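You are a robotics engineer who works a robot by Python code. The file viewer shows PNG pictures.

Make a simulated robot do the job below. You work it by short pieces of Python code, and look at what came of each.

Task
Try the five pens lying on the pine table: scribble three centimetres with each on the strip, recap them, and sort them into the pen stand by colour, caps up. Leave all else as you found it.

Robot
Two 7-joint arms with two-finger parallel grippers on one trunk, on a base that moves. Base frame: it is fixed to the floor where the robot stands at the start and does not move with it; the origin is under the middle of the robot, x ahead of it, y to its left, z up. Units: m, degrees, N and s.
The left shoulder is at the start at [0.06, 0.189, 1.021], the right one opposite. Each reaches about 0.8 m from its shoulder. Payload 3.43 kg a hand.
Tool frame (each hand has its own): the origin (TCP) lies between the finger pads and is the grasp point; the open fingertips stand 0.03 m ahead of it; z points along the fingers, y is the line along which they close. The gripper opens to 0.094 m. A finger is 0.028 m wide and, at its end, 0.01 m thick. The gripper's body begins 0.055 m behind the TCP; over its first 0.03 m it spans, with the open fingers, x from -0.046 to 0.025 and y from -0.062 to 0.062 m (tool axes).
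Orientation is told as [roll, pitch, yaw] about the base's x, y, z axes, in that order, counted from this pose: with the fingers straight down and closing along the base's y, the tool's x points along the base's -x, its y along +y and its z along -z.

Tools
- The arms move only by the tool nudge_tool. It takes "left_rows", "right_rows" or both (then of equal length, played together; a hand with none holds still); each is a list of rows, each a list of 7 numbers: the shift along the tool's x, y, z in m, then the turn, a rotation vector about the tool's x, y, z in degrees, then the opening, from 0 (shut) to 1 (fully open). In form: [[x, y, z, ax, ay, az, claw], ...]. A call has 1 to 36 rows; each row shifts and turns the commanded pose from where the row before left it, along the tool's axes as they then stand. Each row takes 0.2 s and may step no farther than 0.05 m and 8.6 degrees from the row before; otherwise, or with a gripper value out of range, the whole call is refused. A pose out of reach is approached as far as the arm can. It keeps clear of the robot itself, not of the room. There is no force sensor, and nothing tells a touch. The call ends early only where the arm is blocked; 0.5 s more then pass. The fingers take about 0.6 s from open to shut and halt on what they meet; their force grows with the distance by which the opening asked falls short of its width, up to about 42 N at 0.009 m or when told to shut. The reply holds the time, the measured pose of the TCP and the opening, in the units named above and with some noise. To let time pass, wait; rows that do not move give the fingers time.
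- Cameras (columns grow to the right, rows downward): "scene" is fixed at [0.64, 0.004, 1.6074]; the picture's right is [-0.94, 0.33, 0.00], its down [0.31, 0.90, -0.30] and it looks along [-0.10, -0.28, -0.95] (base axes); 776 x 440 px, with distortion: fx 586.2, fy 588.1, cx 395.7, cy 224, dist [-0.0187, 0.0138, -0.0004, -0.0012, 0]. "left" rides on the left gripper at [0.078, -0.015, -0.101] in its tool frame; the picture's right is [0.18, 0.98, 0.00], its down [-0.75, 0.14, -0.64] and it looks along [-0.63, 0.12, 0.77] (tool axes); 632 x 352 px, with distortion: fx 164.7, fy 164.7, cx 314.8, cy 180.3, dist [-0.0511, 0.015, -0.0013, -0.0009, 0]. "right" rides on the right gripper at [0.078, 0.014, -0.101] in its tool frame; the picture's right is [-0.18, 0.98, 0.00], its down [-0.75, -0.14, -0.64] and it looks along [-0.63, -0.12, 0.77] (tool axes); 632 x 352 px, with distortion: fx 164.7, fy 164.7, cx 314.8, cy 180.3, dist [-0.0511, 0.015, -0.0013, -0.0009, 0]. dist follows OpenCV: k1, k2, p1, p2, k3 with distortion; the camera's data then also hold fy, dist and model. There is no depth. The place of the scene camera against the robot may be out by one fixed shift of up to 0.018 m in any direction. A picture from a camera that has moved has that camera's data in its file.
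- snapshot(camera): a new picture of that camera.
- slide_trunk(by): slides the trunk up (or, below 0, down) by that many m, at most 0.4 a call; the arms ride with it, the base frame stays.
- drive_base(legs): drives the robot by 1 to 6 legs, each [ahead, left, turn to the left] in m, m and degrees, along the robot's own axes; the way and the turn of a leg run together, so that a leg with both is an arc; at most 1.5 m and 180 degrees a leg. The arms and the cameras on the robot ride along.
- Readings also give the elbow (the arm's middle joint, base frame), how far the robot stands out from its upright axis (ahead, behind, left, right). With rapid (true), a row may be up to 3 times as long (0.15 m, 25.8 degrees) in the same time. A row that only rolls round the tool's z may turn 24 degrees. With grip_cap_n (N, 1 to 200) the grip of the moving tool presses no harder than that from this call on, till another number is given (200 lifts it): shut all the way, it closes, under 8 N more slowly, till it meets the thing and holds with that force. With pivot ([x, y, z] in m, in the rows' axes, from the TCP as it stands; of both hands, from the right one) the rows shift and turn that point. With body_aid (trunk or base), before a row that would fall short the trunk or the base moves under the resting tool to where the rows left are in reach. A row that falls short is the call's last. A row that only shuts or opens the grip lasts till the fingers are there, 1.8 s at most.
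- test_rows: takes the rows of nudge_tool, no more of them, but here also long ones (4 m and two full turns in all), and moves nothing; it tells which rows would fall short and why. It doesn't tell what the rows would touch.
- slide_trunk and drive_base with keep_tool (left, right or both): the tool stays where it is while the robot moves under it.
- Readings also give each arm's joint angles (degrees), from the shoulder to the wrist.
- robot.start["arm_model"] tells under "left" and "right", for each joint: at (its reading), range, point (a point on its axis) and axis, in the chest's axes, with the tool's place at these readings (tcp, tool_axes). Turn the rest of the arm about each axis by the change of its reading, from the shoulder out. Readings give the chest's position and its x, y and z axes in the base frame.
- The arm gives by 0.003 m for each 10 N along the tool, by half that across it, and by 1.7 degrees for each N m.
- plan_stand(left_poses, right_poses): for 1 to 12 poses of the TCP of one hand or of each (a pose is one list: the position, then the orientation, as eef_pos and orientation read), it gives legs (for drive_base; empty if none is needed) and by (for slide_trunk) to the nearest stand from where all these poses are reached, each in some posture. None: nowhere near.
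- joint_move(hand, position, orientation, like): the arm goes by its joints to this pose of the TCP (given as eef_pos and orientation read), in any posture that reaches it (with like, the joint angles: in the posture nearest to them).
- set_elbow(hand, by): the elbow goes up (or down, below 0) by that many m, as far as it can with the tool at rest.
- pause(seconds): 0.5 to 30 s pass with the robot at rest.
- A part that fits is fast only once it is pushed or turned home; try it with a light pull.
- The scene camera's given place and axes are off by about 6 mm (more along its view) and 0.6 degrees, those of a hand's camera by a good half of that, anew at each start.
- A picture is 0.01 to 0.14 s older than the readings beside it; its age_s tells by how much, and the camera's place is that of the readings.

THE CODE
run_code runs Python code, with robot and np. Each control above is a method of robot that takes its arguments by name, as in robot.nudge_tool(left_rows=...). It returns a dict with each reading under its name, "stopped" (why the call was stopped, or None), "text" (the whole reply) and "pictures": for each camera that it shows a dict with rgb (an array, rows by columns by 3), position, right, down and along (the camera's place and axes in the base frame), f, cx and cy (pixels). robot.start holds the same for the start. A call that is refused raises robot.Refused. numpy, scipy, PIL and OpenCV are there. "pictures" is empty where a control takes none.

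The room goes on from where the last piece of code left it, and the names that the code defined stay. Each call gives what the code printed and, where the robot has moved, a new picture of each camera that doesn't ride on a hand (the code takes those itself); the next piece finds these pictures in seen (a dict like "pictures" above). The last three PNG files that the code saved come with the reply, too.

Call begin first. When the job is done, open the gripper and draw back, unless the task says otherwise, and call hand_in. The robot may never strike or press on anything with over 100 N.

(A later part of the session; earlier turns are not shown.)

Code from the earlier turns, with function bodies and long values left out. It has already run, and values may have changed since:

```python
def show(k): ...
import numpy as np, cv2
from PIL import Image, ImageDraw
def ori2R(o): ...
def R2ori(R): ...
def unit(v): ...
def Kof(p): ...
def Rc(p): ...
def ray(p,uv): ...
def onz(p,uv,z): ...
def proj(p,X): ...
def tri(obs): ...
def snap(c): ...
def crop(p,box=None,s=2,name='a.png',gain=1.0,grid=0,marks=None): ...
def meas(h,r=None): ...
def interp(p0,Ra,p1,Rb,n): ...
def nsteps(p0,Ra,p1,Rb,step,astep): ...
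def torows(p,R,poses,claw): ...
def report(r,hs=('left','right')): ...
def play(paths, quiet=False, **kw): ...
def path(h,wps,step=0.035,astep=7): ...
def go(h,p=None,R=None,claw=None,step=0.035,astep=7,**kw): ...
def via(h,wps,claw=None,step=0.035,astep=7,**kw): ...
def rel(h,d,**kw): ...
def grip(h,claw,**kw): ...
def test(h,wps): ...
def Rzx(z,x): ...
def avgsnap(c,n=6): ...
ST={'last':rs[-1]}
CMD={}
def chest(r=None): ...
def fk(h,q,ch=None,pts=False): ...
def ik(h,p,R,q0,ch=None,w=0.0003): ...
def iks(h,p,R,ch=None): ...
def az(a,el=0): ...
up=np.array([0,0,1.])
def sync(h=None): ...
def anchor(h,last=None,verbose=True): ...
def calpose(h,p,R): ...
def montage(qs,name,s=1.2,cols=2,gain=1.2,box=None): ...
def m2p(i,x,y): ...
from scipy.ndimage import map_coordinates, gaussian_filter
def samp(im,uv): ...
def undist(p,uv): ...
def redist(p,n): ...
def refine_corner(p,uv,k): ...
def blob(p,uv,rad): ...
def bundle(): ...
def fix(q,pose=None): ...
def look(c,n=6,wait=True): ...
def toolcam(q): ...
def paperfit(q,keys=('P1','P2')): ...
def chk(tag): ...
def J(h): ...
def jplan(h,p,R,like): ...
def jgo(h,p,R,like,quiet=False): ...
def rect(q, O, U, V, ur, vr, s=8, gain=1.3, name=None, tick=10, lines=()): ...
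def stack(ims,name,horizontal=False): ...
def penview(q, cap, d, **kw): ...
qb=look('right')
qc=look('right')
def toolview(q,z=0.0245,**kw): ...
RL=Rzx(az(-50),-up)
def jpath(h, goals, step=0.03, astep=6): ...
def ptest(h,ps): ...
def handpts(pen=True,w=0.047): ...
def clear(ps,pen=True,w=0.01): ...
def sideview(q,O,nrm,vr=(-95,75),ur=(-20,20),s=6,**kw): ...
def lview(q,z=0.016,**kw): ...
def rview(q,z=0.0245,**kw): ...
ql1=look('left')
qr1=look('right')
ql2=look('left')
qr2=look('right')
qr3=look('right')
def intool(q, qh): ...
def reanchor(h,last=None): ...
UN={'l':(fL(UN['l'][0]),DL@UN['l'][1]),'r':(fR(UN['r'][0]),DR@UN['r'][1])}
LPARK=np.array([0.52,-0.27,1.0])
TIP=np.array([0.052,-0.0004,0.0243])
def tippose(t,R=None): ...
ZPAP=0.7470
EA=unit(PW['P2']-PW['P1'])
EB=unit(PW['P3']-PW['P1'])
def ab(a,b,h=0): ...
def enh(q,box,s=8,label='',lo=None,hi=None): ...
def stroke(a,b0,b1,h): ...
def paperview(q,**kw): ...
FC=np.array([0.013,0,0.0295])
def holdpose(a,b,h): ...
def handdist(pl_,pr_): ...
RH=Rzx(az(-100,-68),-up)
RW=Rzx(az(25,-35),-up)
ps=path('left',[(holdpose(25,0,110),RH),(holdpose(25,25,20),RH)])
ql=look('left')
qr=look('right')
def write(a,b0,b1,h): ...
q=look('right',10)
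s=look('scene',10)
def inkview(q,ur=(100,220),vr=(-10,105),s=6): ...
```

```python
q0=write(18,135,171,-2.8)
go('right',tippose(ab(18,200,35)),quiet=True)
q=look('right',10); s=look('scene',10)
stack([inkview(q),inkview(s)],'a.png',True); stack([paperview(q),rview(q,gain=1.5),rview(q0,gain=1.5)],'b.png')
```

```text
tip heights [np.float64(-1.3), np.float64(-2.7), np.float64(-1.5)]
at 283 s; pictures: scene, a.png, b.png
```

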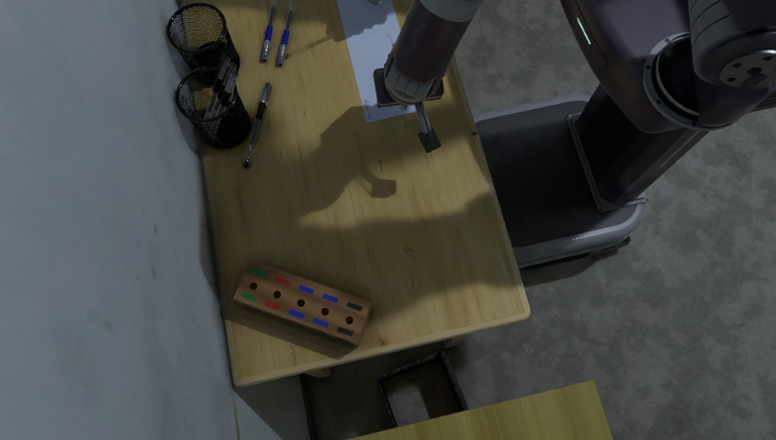

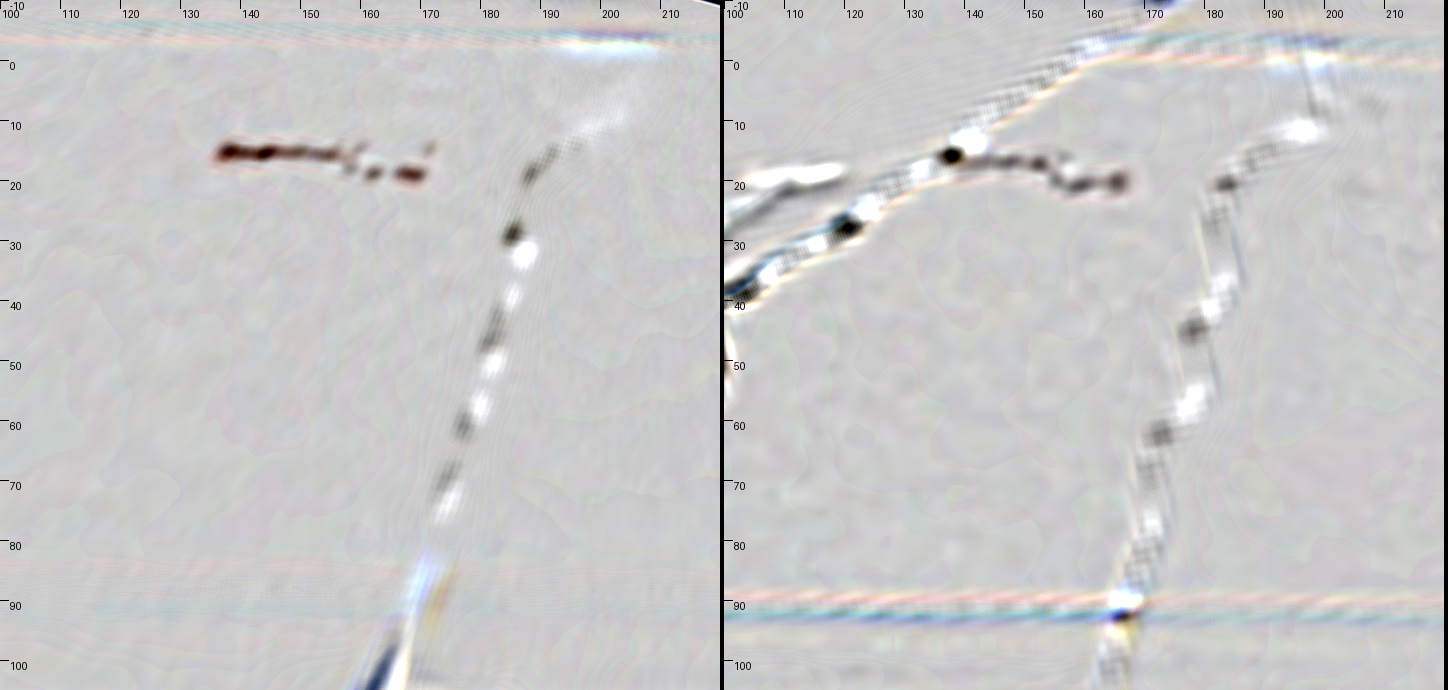

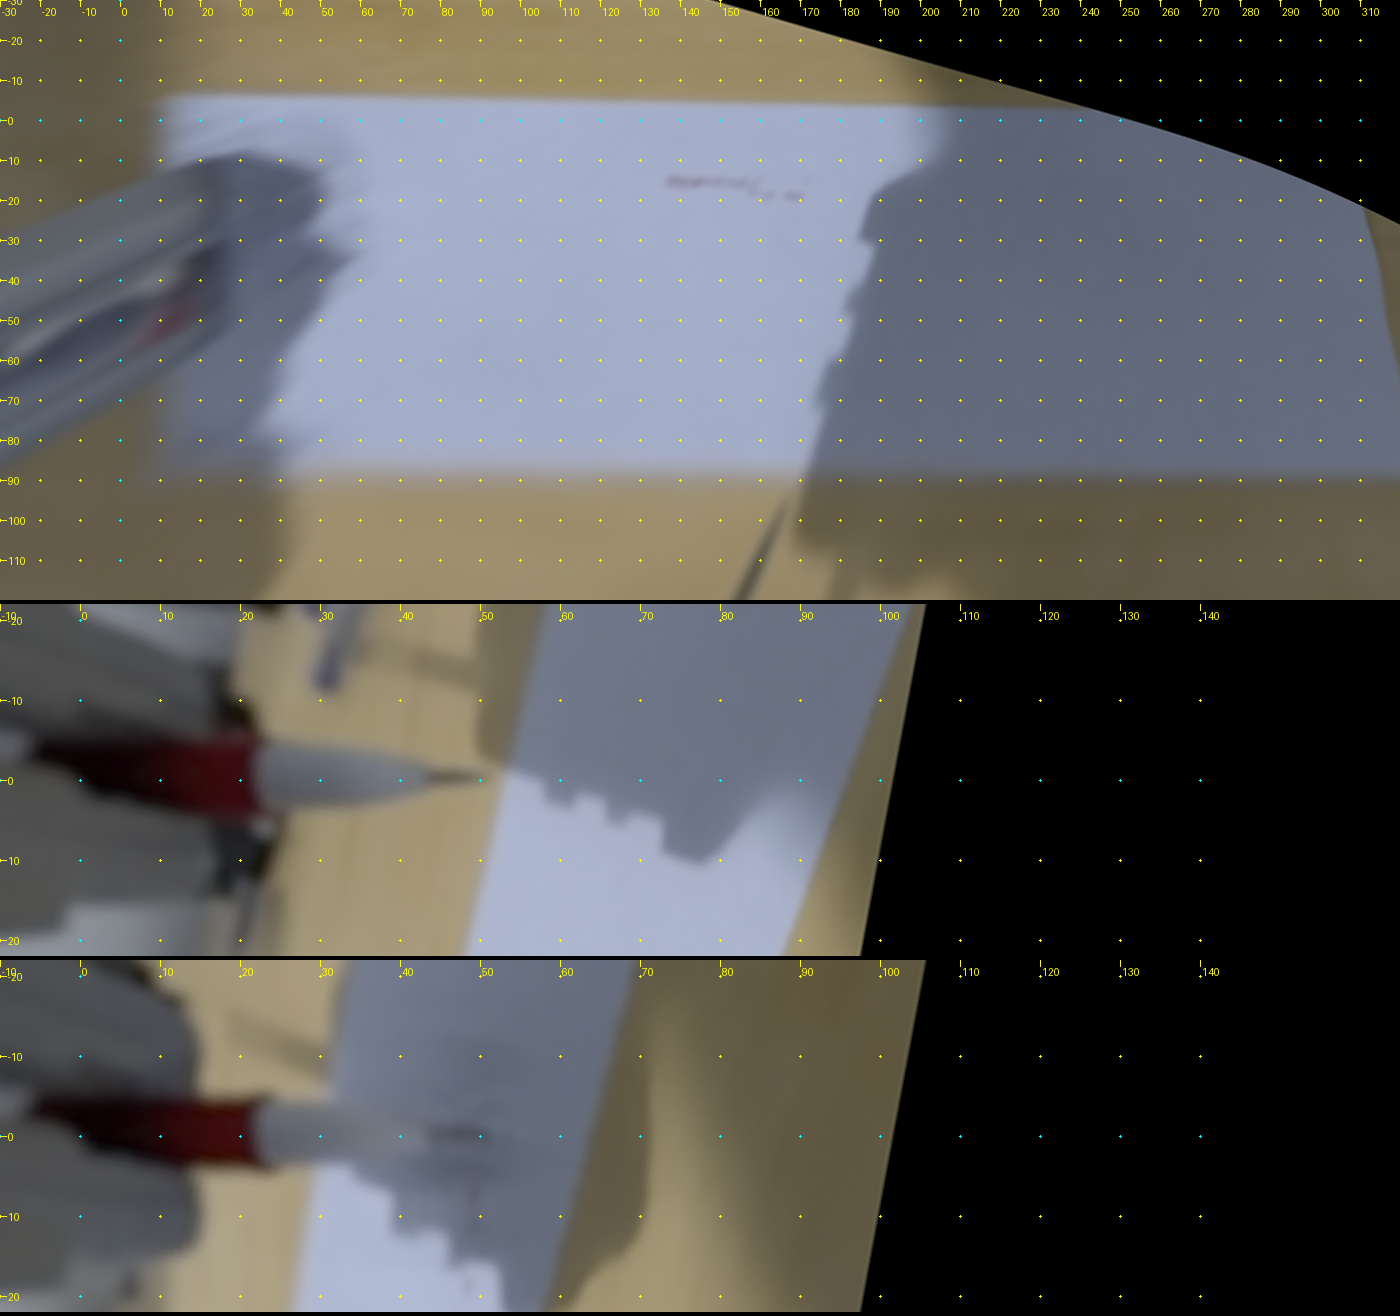

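```python
go('left',holdpose(25,25,-3.2),step=0.003,quiet=True)
q0=write(17,153,174,-3.5)
go('right',tippose(ab(18,205,35)),quiet=True)
q=look('right',10); s=look('scene',10)
stack([inkview(q),inkview(s)],'a.png',True); stack([paperview(q),rview(q,gain=1.5)],'b.png')
```

```text
tip heights [np.float64(-2.0), np.float64(-1.9), np.float64(-2.3)]
at 294 s; pictures: scene, a.png, b.png
```

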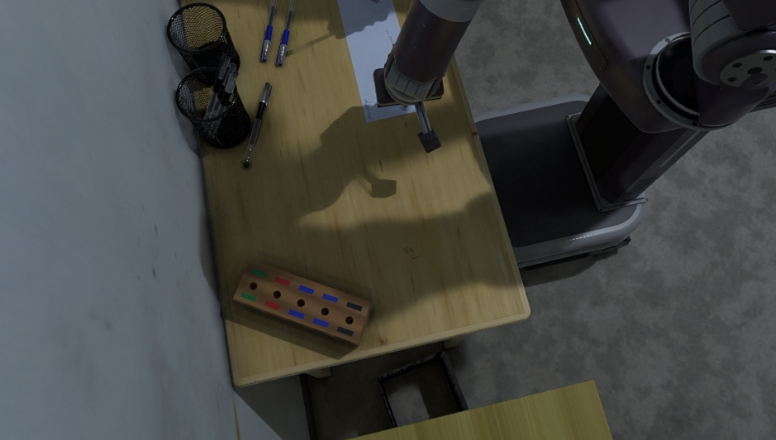

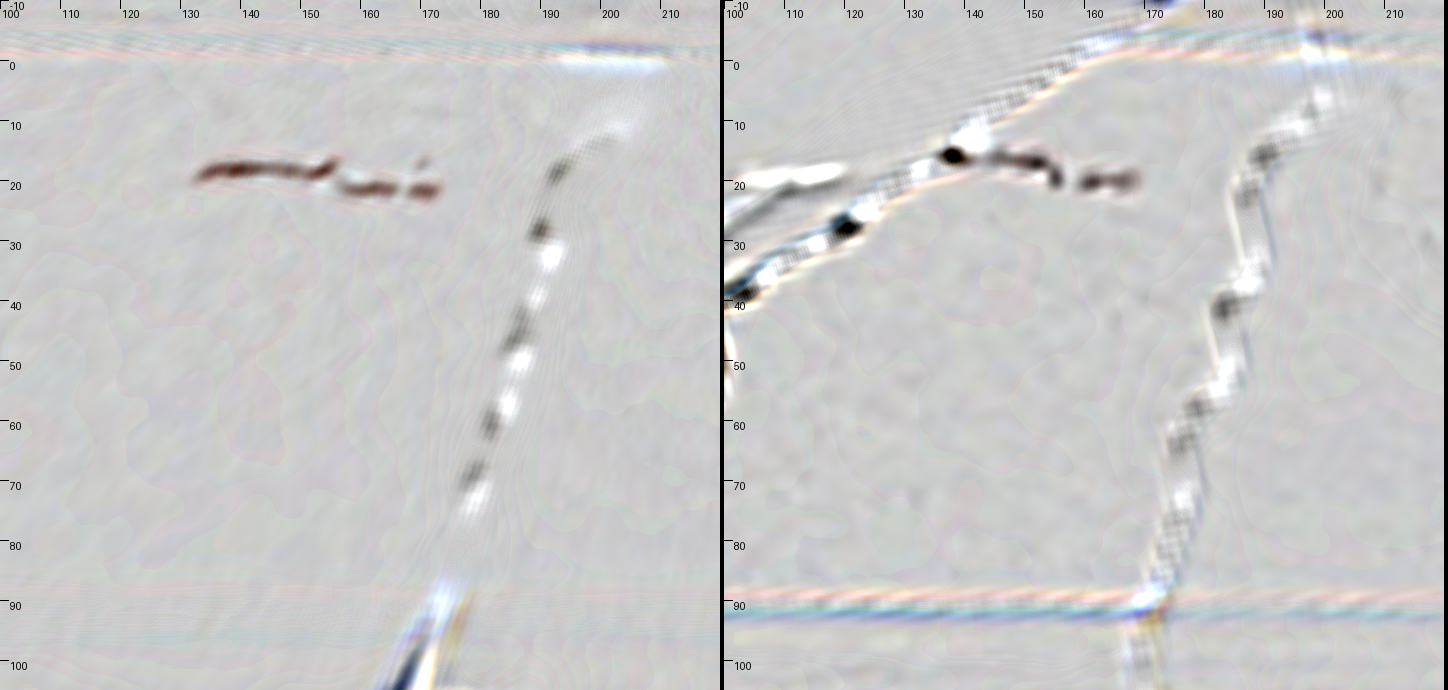

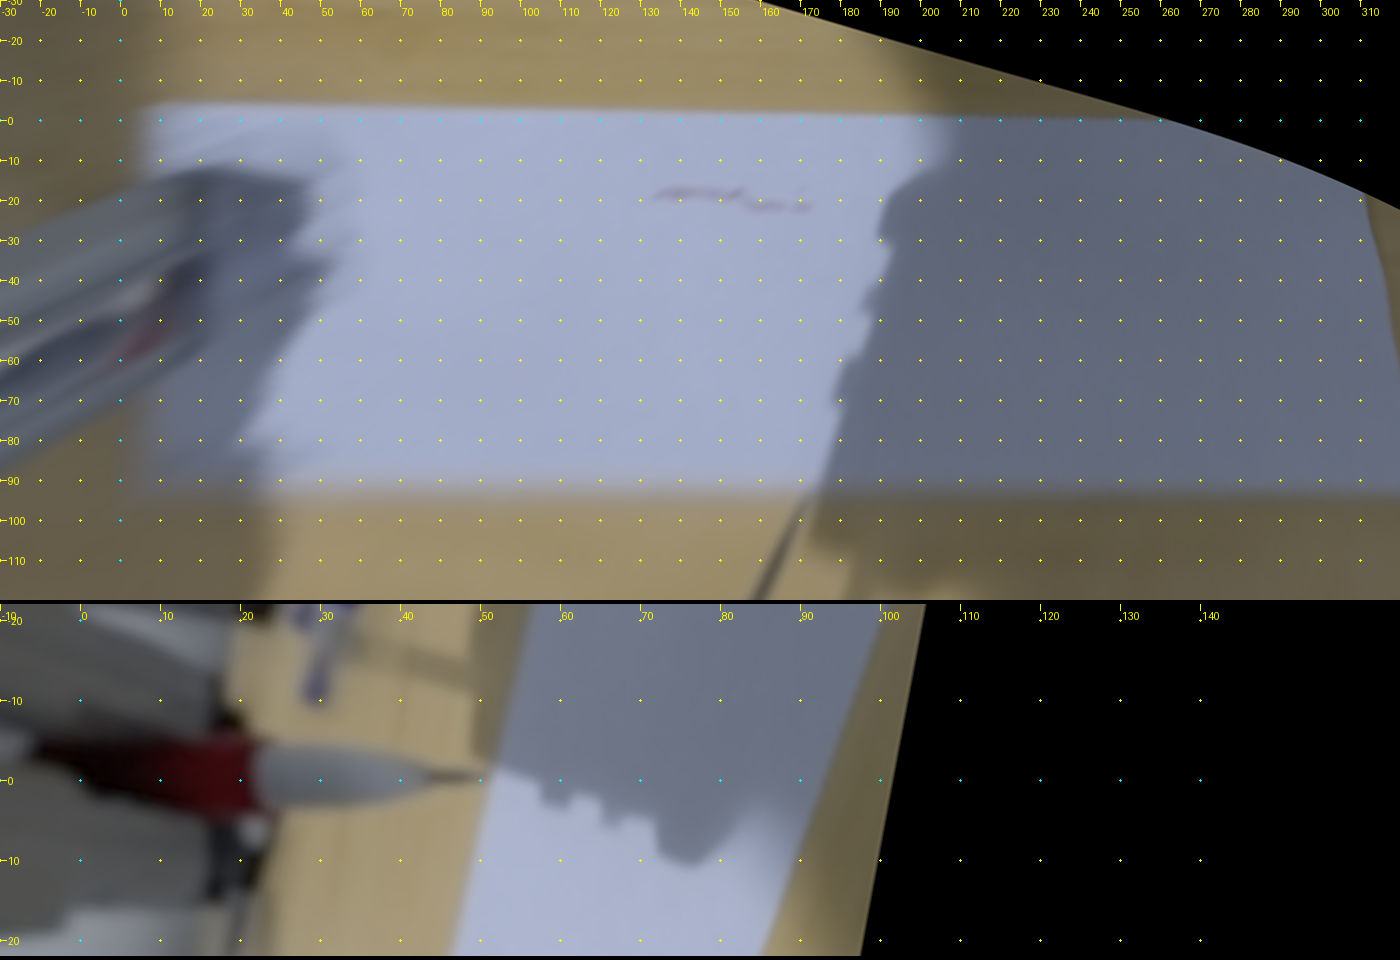

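```python
go('left',holdpose(25,25,10),step=0.003,quiet=True)
ps=path('left',[(holdpose(25,0,110),RH),(LPARK,UN['l'][1])]); print(ptest('left',ps),clear(ps,False)); play({'left':ps})
ps=path('right',[(CMD['right'][0]+[0,0,0.05],None),(UN['r'][0]+[0,0,0.02],UN['r'][1])]); print(ptest('right',ps),clear(ps)); play({'right':ps})
go('right',UN['r'][0],step=0.004)
go('left',UN['l'][0]-RL@[0,0,0.04]+[0,0,0.02],quiet=True)
ql4=look('left'); qr4=look('right')
def zview(ql,qr,**kw): return rect(intool(ql,qr),[0,0,0],[1,0,0],[0,0,1],(-60,90),(0,45),gain=1.5,**kw)
stack([zview(ql4,qr4),rview(qr4,gain=1.5),lview(ql4,gain=1.5)],'a.png')
```

```text
every row is in reach {'table': 0.043, 'wall': 0.266, 'cups': 0.16, 'stand': 0.18, 'pens in stand': 0.16}
L [ 0.5204 -0.27    0.9963] [15.9, -89.7, -65.9] w 0.0101 err mm [ 0.4  0.  -3.7] deg [ 0.3 -0.  -0.2] J [37.0, 6.6, 66.8, 103.4, -81.0, -89.4, 3.0]
every row is in reach {'table': 0.053, 'wall': 0.212, 'cups': 0.14, 'stand': 0.289, 'pens in stand': 0.27}
R [ 0.5749 -0.4284  1.0191] [-168.6, -89.7, -141.5] w 0.0094 err mm [1.8 2.6 0. ] deg [-0.  -0.2  0.1] J [-10.5, 22.2, 41.7, 107.7, -45.6, -84.4, 5.9]
R [ 0.5757 -0.4298  0.9999] [-172.6, -89.8, -137.6] w 0.0094 err mm [2.6 1.2 0.8] deg [-0.1 -0.1  0. ] J [-10.1, 25.5, 43.1, 105.5, -45.8, -86.2, 4.1]
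at 306 s; pictures: scene, a.png
```

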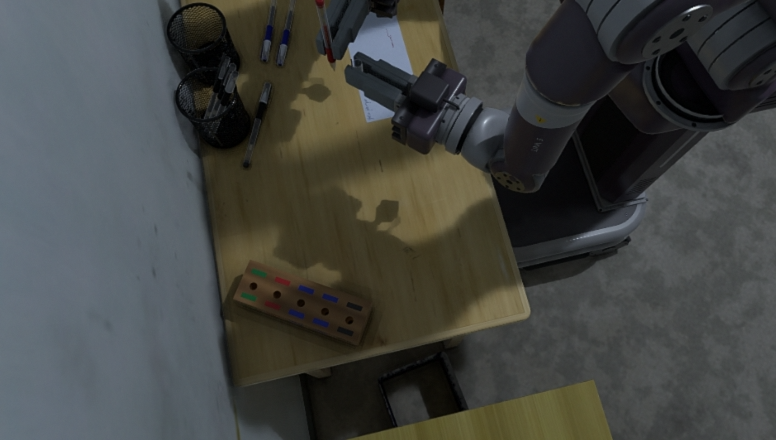

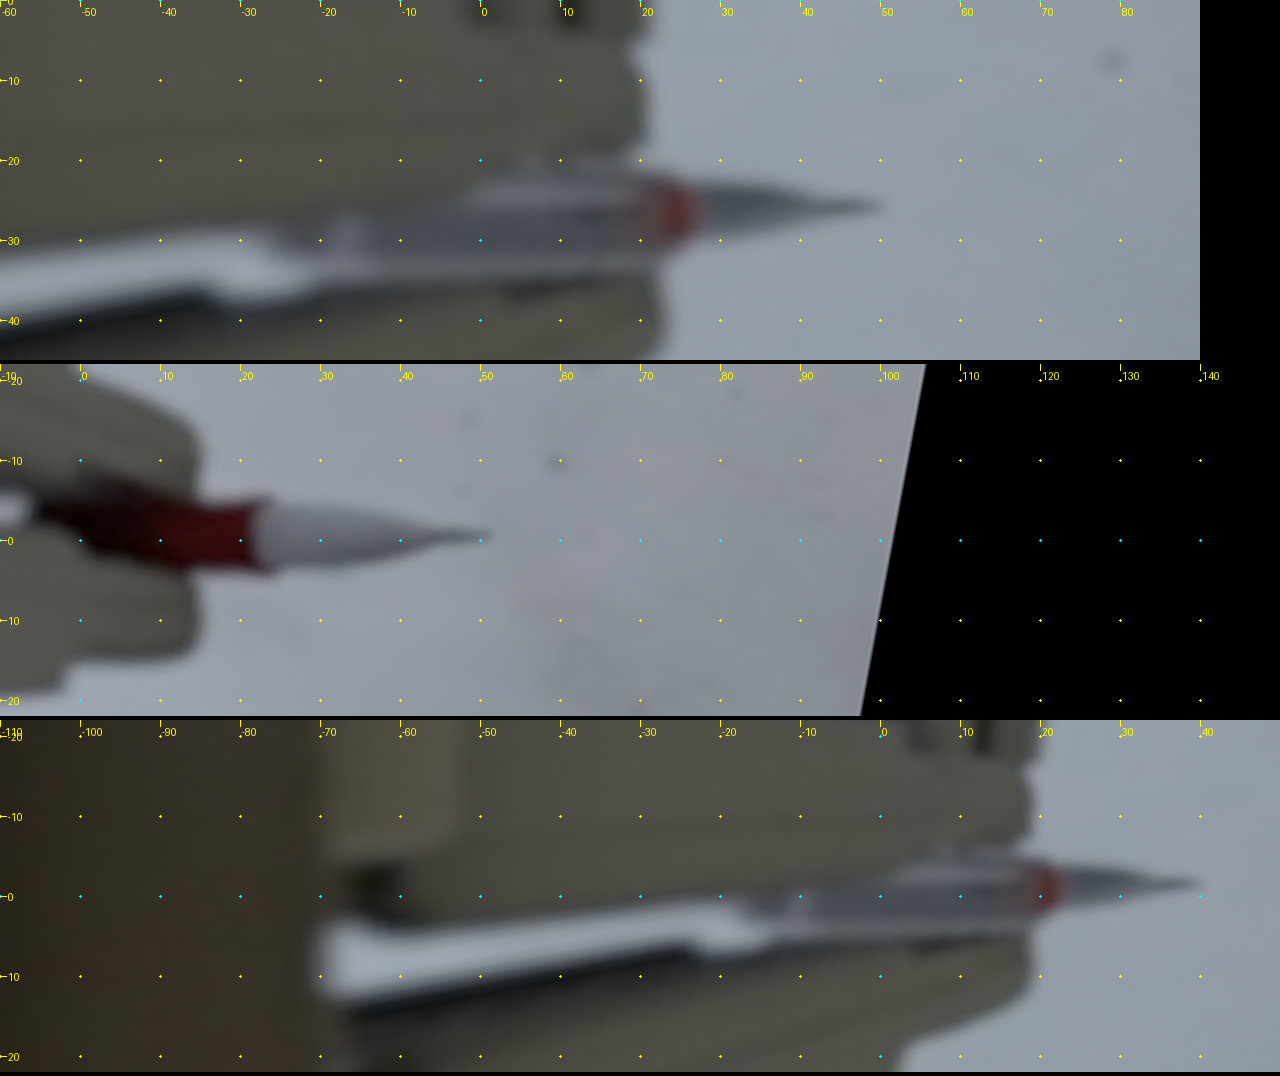

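```python
def edge(q,z,urange,vrange,sign):
    a,us,vs=rect(toolcam(q),[0,0,z],[1,0,0],[0,1,0],urange,vrange,s=10,name='raw'); pr_=a.mean((1,2)); g=np.gradient(gaussian_filter(pr_,3))*sign
    i=int(np.argmax(g)); w=np.clip(g-0.5*g[i],0,None); w[np.abs(vs-vs[i])>2]=0
    return round(float((w*vs).sum()/w.sum()),2)
print('refs m1',edge(qr1,.0245,(25,45),(-20,-5),-1),edge(qr2,.0245,(42,60),(-20,-5),-1),edge(qr3,.0245,(76,95),(-20,-5),-1),'m2',edge(ql1,.016,(-62,-52),(-3,8),1),edge(ql2,.016,(-62,-52),(-3,8),1))
base=UN['l'][0]+RL@[0,0.0033,0]
go('left',base-RL@[0,0,0.04]+[0,0,0.02],step=0.002,quiet=True)
qa=look('left')
go('left',base-RL@[0,0,0.04]-up*0.045,step=0.012,quiet=True)
go('left',base-up*0.045,step=0.005)
ql=look('left'); qr=look('right'); print('m1',edge(qr,.0245,(76,95),(-20,-5),-1))
stack([lview(qa,z=0.059,gain=1.5),lview(ql,gain=1.5),rview(qr,gain=1.5)],'a.png')
stack([enh(qr,(262,40,322,110),10,lo=110,hi=170)],'b.png')
```

```text
refs m1 -11.82 -13.05 -12.39 m2 3.89 4.86
L [ 0.5805 -0.3989  0.9136] [15.9, -89.9, -65.9] w 0.0101 err mm [-0.7 -2.5  1.4] deg [ 0.1 -0.1 -0.2] J [3.8, 27.4, 69.1, 84.5, -47.8, -90.6, -0.8]
m1 -14.96
at 312 s; pictures: scene, a.png, b.png
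```

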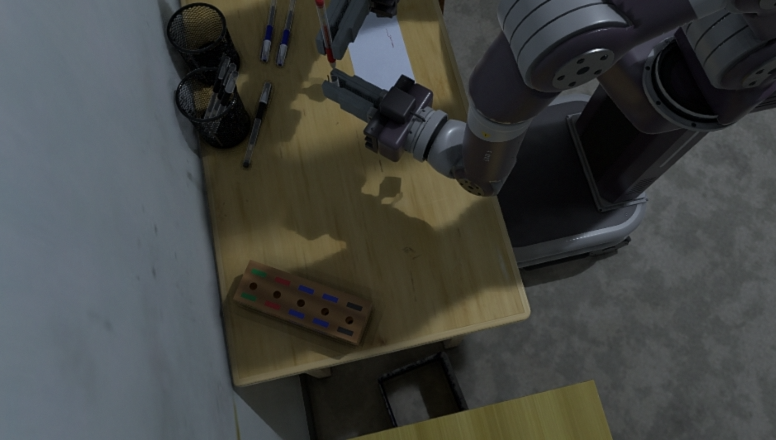

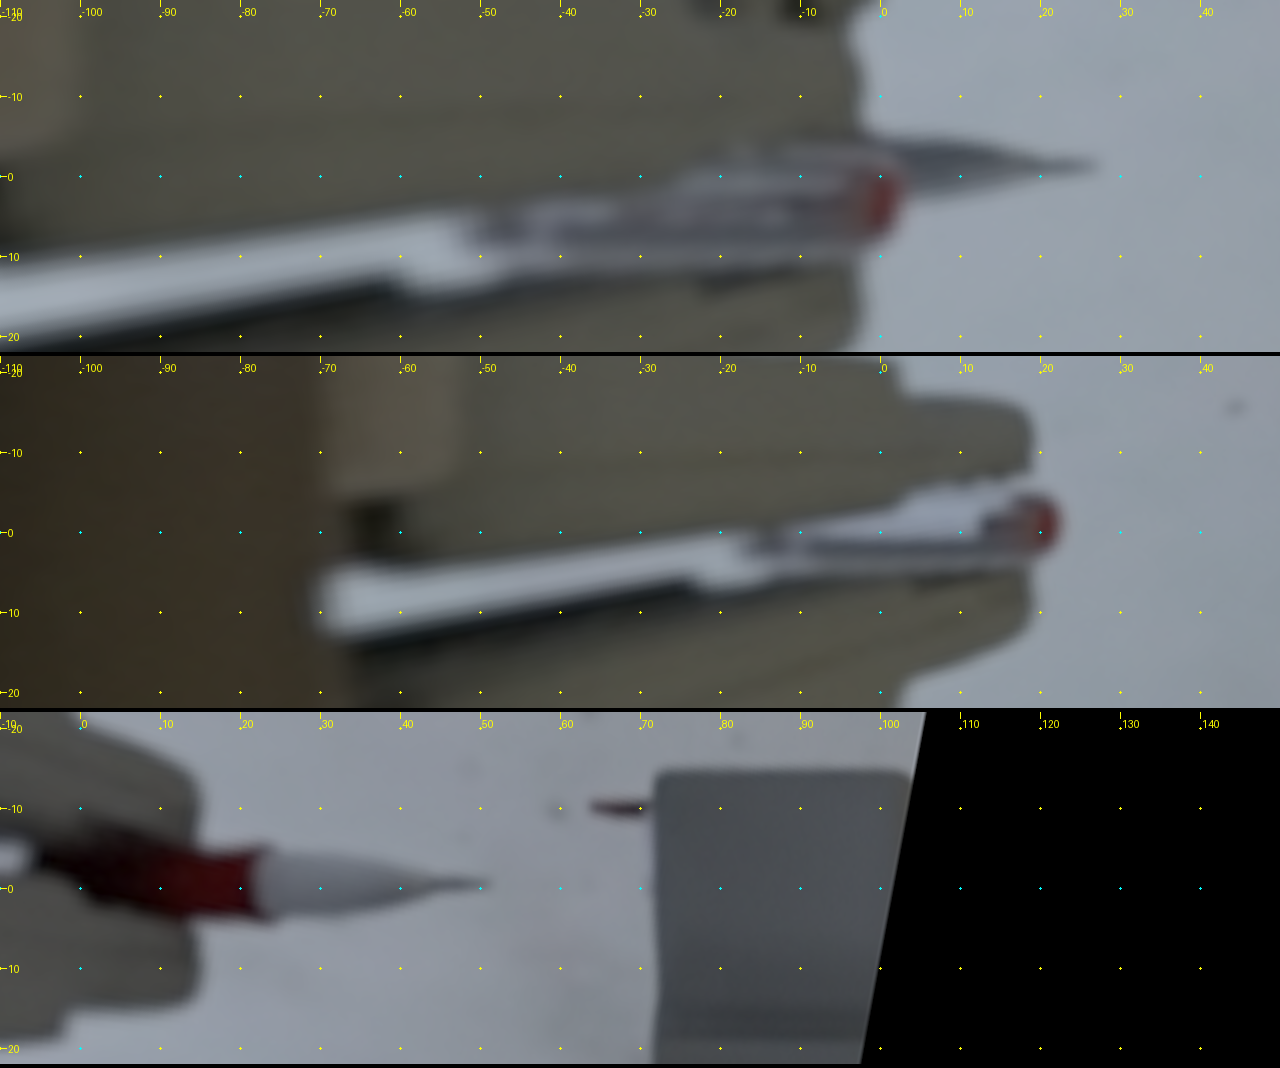

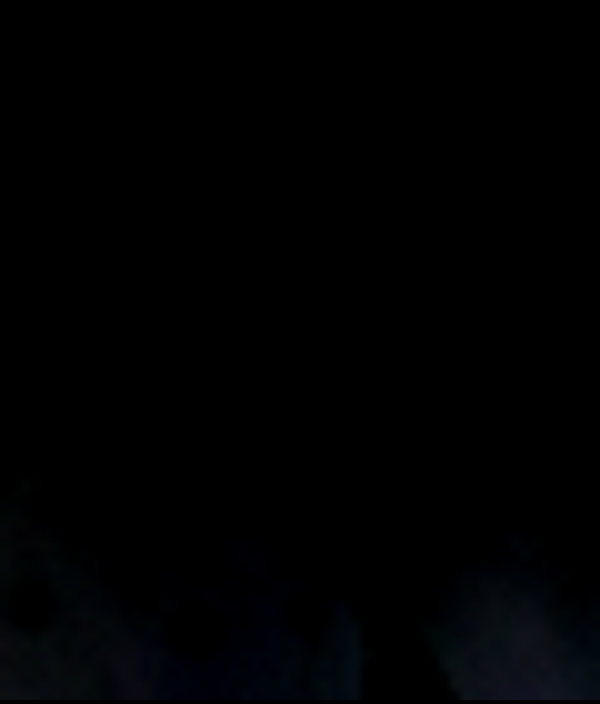

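```python
def m1(pull):
    qr=look('right'); u0=20+pull*1.15
    return edge(qr,.0245,(u0+5,u0+22),(-22,-3),-1),qr
def align1(base,pull,target,tol=0.45):
    for it in range(5):
        m,qr=m1(pull); e=m-target; print('  m1',m,end='')
        if abs(e)<tol: break
        base=base+RL@[0,0,e*0.00085]; go('left',base-up*pull/1000,step=0.001,quiet=True)
    print(); return base
base=align1(base,45,-11.3)
go('left',base-up*0.030,step=0.003,quiet=True)
base=align1(base,30,-11.3)
qlA=look('left'); qrA=look('right'); sA=look('scene',10)
go('left',base-up*0.018,step=0.002,quiet=True)
qlB=look('left'); qrB=look('right'); print(m1(18)[0]); report(ST['last'])
stack([lview(qlA,gain=1.5),lview(qlB,gain=1.5)],'a.png');stack([rview(qrA,gain=1.5),rview(qrB,gain=1.5)],'b.png')
crop(sA,(300,30,380,110),10,'c.png',1.5)
```

```text
m1 -14.95  m1 -10.22  m1 -11.35
  m1 -11.11
-12.54
L [ 0.5788 -0.3971  0.9382] [13.1, -89.8, -63.1] w 0.0101 err mm [-1.  -2.3 -1. ] deg [ 0.2 -0.  -0.2] J [4.2, 21.5, 68.3, 89.4, -48.2, -89.4, 0.5]
R [ 0.5757 -0.4301  1.    ] [-170.8, -89.8, -139.5] w 0.0094 err mm [2.6 0.9 0.9] deg [-0.1 -0.1 -0.1] J [-10.1, 25.4, 43.1, 105.6, -45.7, -86.2, 4.0]
at 322 s; pictures: scene, a.png, b.png, c.png
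```

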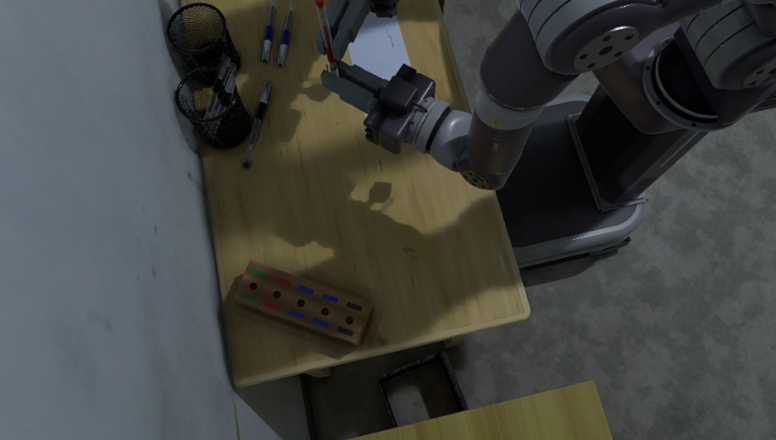

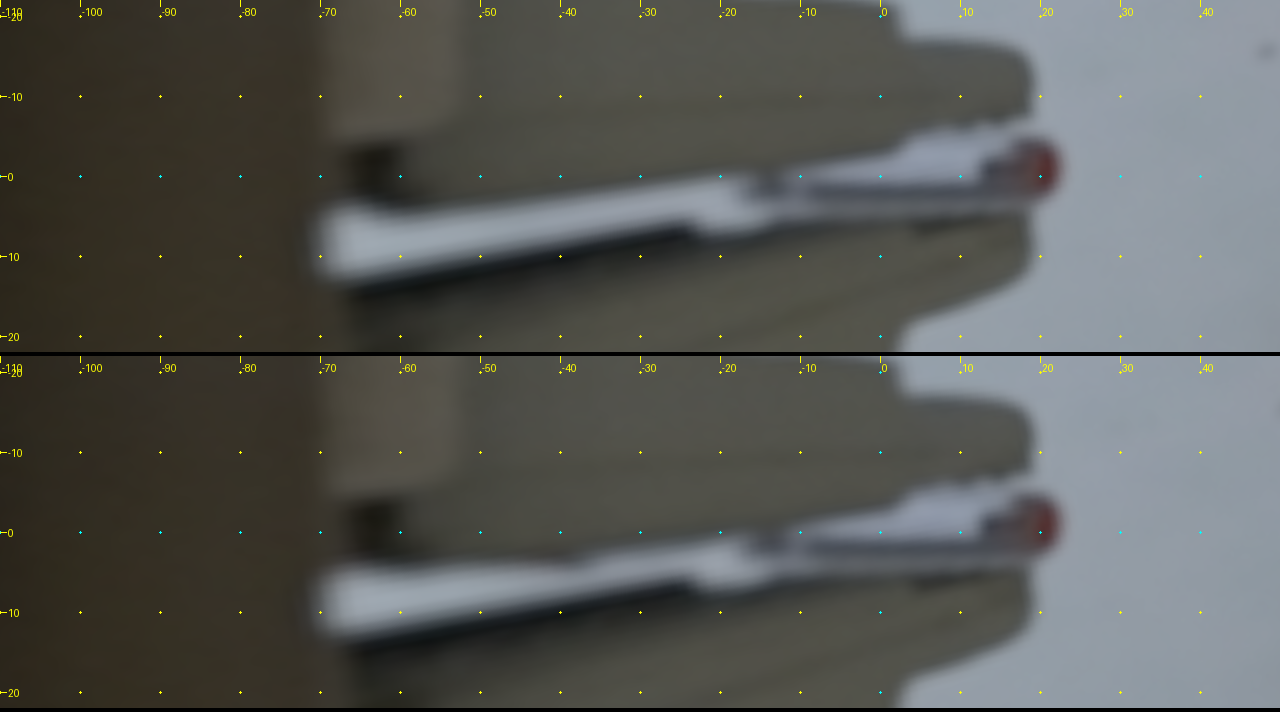

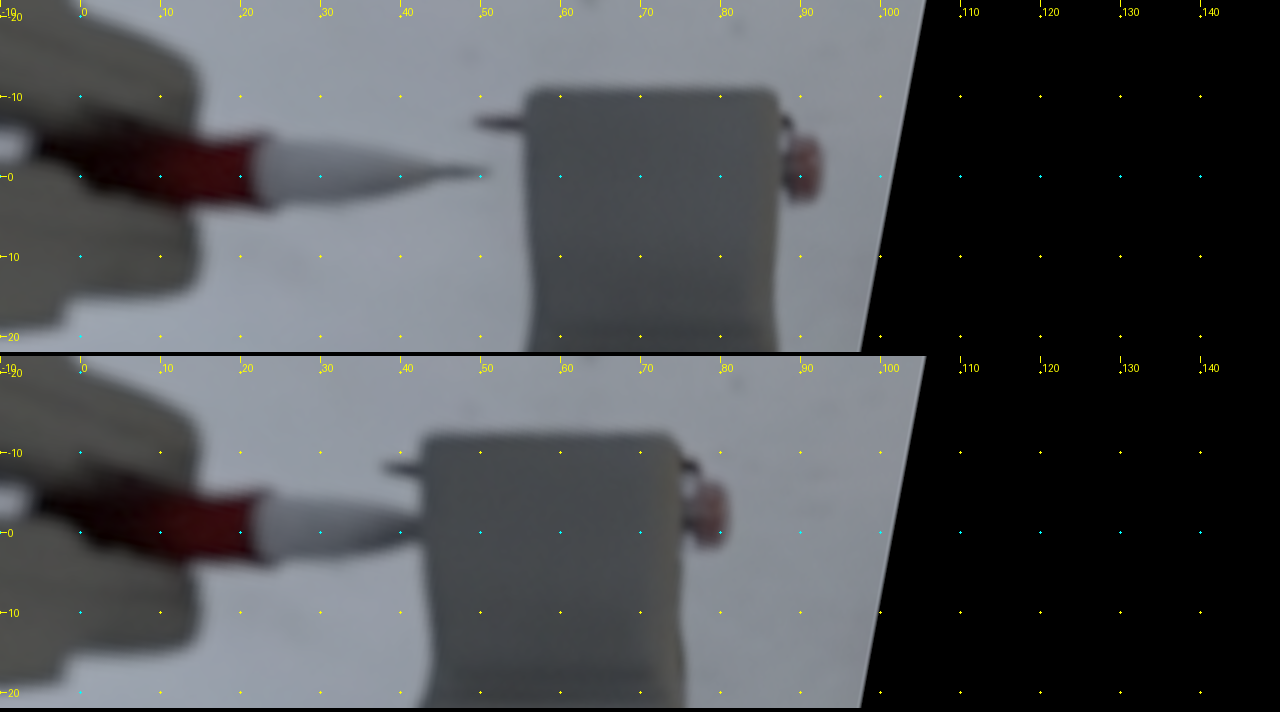

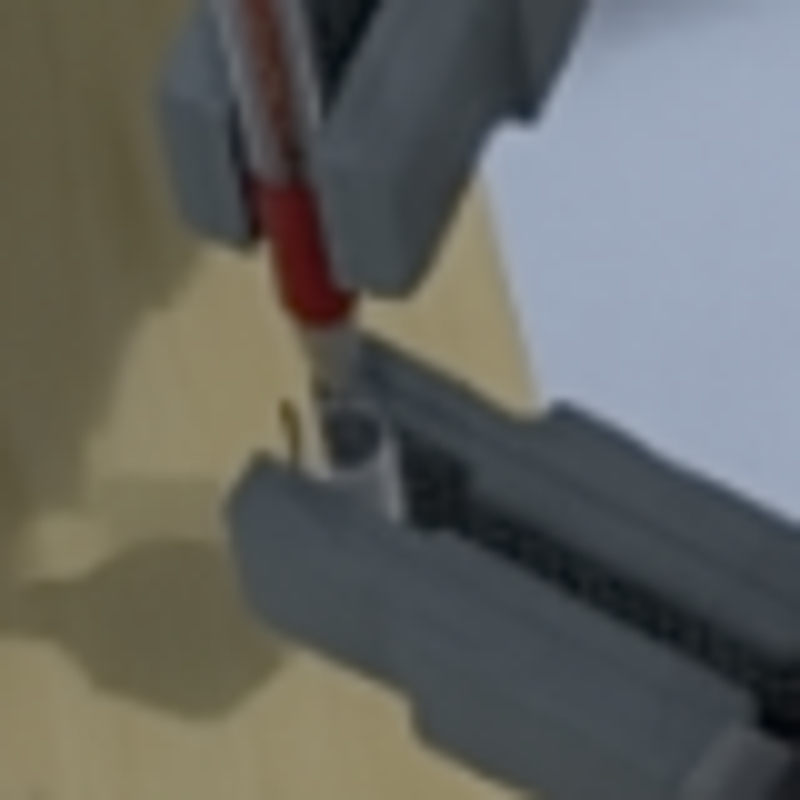

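```python
def uedge(q,z,urange,vrange,sign,chan=None):
    a,us,vs=rect(toolcam(q),[0,0,z],[1,0,0],[0,1,0],urange,vrange,s=10,name='raw'); pr_=a.mean((0,2)) if chan is None else a[...,chan].mean(0); g=np.gradient(gaussian_filter(pr_,3))*sign
    i=int(np.argmax(g)); w=np.clip(g-0.5*g[i],0,None); w[np.abs(us-us[i])>2]=0
    return round(float((w*us).sum()/w.sum()),2)
print('home ref',uedge(qr1,.0245,(57,70),(-3,2),1),uedge(qr1,.0245,(15,25),(-10,-7),-1))
base=align1(base,18,-11.3)
ims=[]
for pull in [12,6,2,0,-2,-3.5]:
    go('left',base-up*pull/1000,step=0.001,quiet=True); m,qr=m1(max(pull,0)); ims.append(rect(toolcam(qr),[0,0,.0245],[1,0,0],[0,1,0],(-10,85),(-15,12),gain=1.5))
    print(pull,'m1',m,'cap end',uedge(qr,.0245,(58+max(pull+2,0),66+max(pull+2,0)),(-3,2),1),meas('left')[0][2],meas('right')[0][2],ST['last']['left_grip_width'])
stack(ims,'a.png')
```

```text
home ref 60.88 19.56
  m1 -12.54  m1 -11.54
12 m1 -10.06 cap end 74.95 0.9439 1.0 0.0101
6 m1 -11.23 cap end 68.74 0.9527 1.0 0.0101
2 m1 -10.11 cap end 65.34 0.9544 1.0 0.0101
0 m1 -10.48 cap end 63.79 0.9564 1.0 0.0101
-2 m1 -10.3 cap end 60.95 0.959 1.0 0.0101
-3.5 m1 -10.39 cap end 60.49 0.9596 1.0003 0.0101
at 332 s; pictures: scene, a.png
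```

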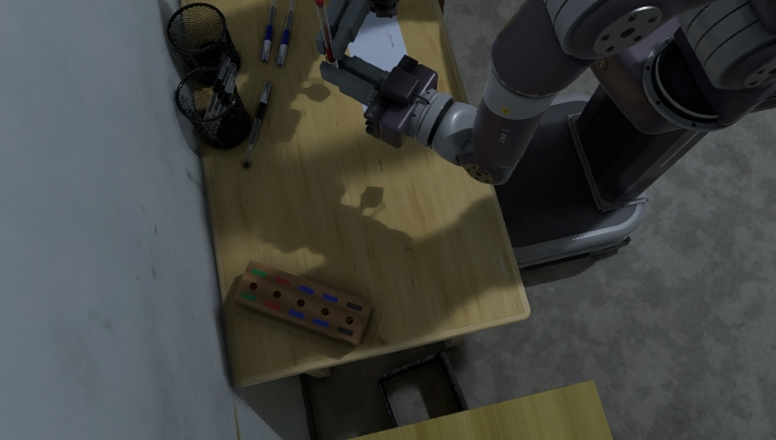

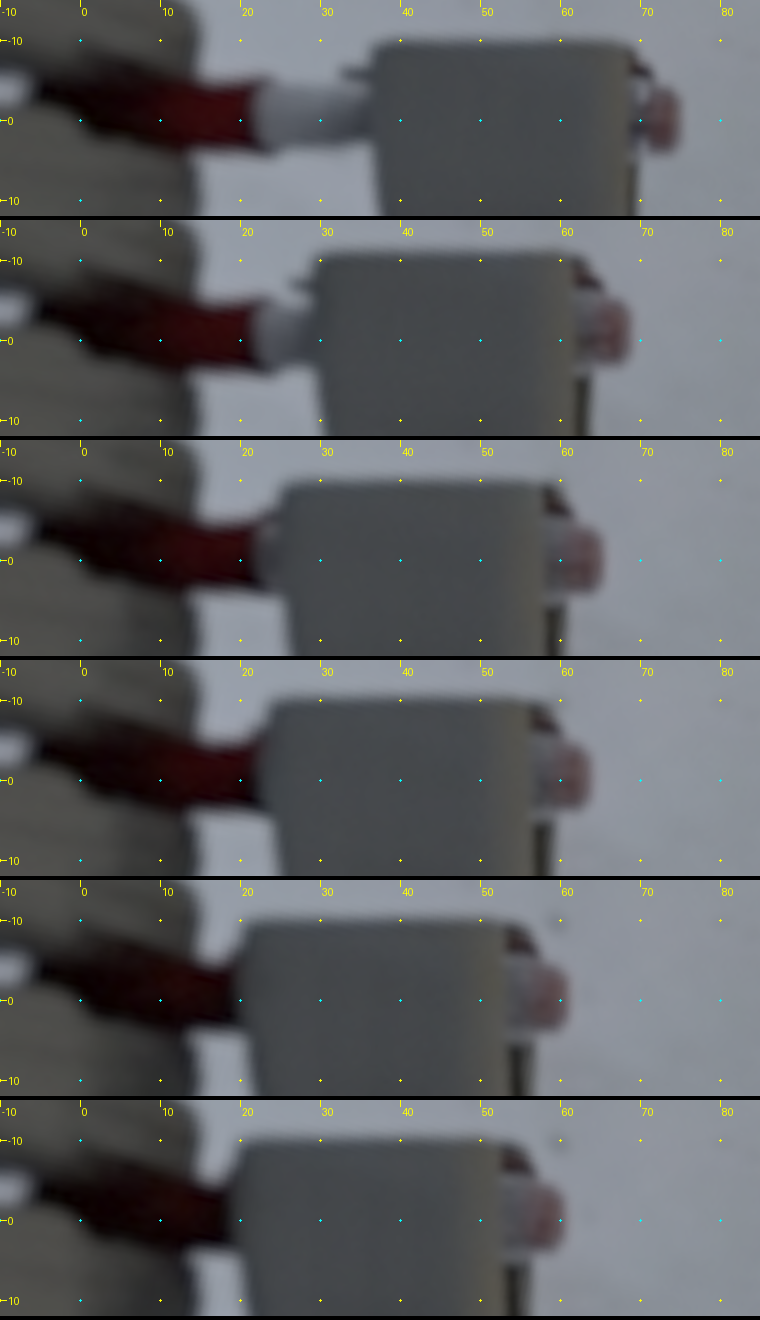

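```python
def capstate(tag,ur=(56,70)):
    qr=look('right'); print(tag,'cap end',uedge(qr,.0245,ur,(-3,2),1),'finger',uedge(qr,.0245,(15,34),(-9,-7),-1),meas('left')[0][2],meas('right')[0][2],ST['last']['left_grip_width'])
    return rect(toolcam(qr),[0,0,.0245],[1,0,0],[0,1,0],(-10,85),(-15,12),gain=1.5)
ims=[]
for pull in [-6,-2.5]:
    go('left',base-up*pull/1000,step=0.001,quiet=True); ims.append(capstate(pull))
grip('left',0.0,grip_cap_n=1.0,quiet=True); ims.append(capstate('loose'))
go('left',base-up*0.003,step=0.001,quiet=True); ims.append(capstate('pulled',(59.5,72)))
stack(ims,'a.png')
```

```text
-6 cap end 60.43 finger 19.16 0.9614 1.0018 0.0101
-2.5 cap end 60.65 finger 19.64 0.9587 0.9996 0.0101
loose cap end 60.57 finger 19.19 0.9589 0.9997 0.0107
pulled cap end 65.55 finger 24.62 0.9544 0.9996 0.0107
at 339 s; pictures: scene, a.png
```

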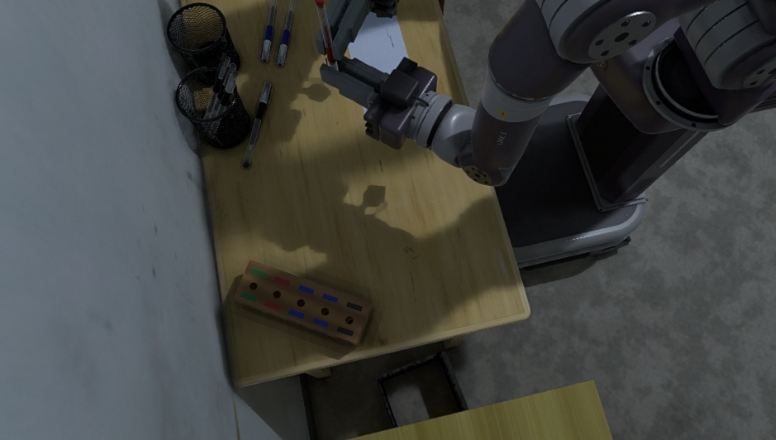

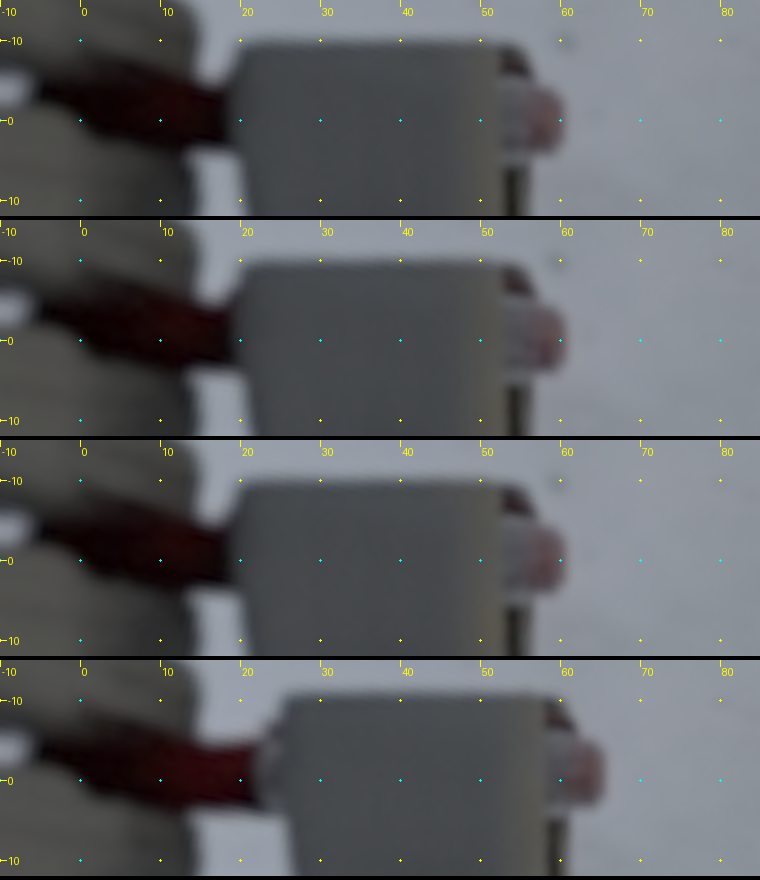

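```python
grip('left',0.0,grip_cap_n=35,quiet=True)
def seq(pulls):
    for pull in pulls:
        go('left',base-up*pull/1000,step=0.001,quiet=True); qr=look('right'); 
        f=uedge(qr,.0245,(15,34),(-9,-7),-1); ce=uedge(qr,.0245,(58+max(0,f-20),66+max(0,f-20)),(-3,2),1)
        print(pull,'cap end',ce,'finger',f,'m1',edge(qr,.0245,(30,45),(-22,-3),-1),meas('left')[0][2],meas('right')[0][2],ST['last']['left_grip_width'])
seq([0,-2,-3,-4,-6,-4,-2.5,-1.5,-0.5,0.5,1.5,2.5])
```

```text
0 cap end 62.92 finger 21.75 m1 -11.08 0.9574 0.9995 0.01
-2 cap end 60.68 finger 19.39 m1 -10.77 0.9594 0.9996 0.01
-3 cap end 60.44 finger 18.93 m1 -10.79 0.9601 1.0 0.01
-4 cap end 60.38 finger 18.77 m1 -10.73 0.9599 1.0005 0.01
-6 cap end 60.2 finger 18.61 m1 -10.42 0.9625 1.0035 0.01
-4 cap end 60.37 finger 19.04 m1 -10.24 0.9614 1.0011 0.01
-2.5 cap end 60.55 finger 19.57 m1 -10.03 0.9587 1.0002 0.01
-1.5 cap end 61.03 finger 20.06 m1 -10.18 0.9599 0.9999 0.01
-0.5 cap end 62.9 finger 21.49 m1 -11.27 0.9574 1.0 0.01
0.5 cap end 63.95 finger 22.62 m1 -11.36 0.9555 1.0001 0.01
1.5 cap end 63.84 finger 22.51 m1 -11.35 0.9555 1.0 0.01
2.5 cap end 65.06 finger 24.5 m1 -11.07 0.9551 1.0 0.01
at 352 s; pictures: scene
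```

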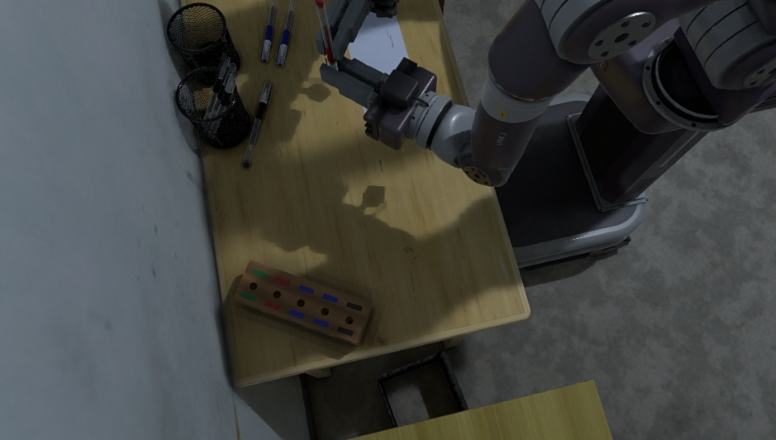

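```python
qr=look('right')
for n_,x in (('qb',qb),('qc',qc),('qr1',qr1),('qr2',qr2),('qr3',qr3),('now',qr)):
    print(n_,uedge(x,.0245,(-11,-3),(-5,-3),-1),uedge(x,.0245,(18,26),(-3,2),1,1),uedge(x,.0245,(57,64),(-3,2),1,1))
seq([-2,-5,-8,-10,-6,-3,-2,-1.5,-1,-0.5,0,0.5,1,2])
```

```text
qb -7.01 21.65 61.24
qc -7.01 21.69 61.05
qr1 -6.87 19.54 60.9
qr2 -6.86 21.97 63.2
qr3 -6.86 21.94 60.18
now -6.8 21.93 63.41
-2 cap end 60.83 finger 19.74 m1 -10.11 0.9597 1.0 0.01
-5 cap end 60.36 finger 19.15 m1 -9.91 0.9607 1.0007 0.01
-8 cap end 60.18 finger 18.81 m1 -9.95 0.963 1.0033 0.01
-10 cap end 60.33 finger 18.94 m1 -10.07 0.9646 1.0047 0.01
-6 cap end 60.46 finger 19.12 m1 -10.21 0.9629 1.0028 0.01
-3 cap end 60.86 finger 19.56 m1 -10.54 0.9607 1.0007 0.01
-2 cap end 60.85 finger 19.57 m1 -10.54 0.9586 1.0001 0.01
-1.5 cap end 60.83 finger 19.61 m1 -10.55 0.9588 1.0011 0.01
-1 cap end 60.85 finger 19.6 m1 -10.6 0.9583 1.0006 0.01
-0.5 cap end 60.85 finger 19.58 m1 -10.6 0.9585 0.9994 0.01
0 cap end 60.85 finger 19.61 m1 -10.6 0.9585 0.9994 0.01
0.5 cap end 60.87 finger 19.62 m1 -10.63 0.9582 0.9982 0.01
1 cap end 60.88 finger 19.71 m1 -10.64 0.9571 0.9978 0.01
2 cap end 65.29 finger 24.87 m1 -10.88 0.9542 0.9998 0.01
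at 369 s; pictures: scene
```

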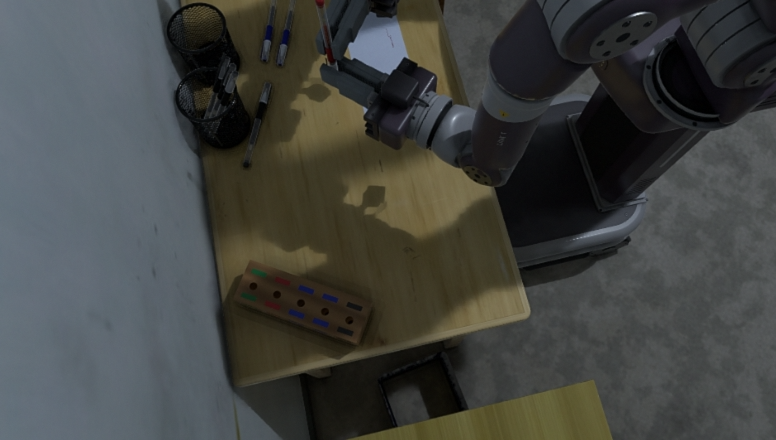

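```python
seq([-2,-8,-10.5,-2,-1,0,-2])
```

```text
-2 cap end 62.22 finger 21.15 m1 -10.86 0.9583 0.9998 0.01
-8 cap end 60.32 finger 19.09 m1 -10.1 0.9616 1.0027 0.01
-10.5 cap end 59.95 finger 18.54 m1 -9.75 0.9648 1.0042 0.01
-2 cap end 60.64 finger 19.4 m1 -10.9 0.959 0.9996 0.01
-1 cap end 61.57 finger 20.18 m1 -11.05 0.9577 0.9997 0.01
0 cap end 63.38 finger 22.24 m1 -10.93 0.9551 0.9997 0.01
-2 cap end 61.37 finger 20.17 m1 -10.89 0.9593 0.9997 0.01
at 379 s; pictures: scene
```

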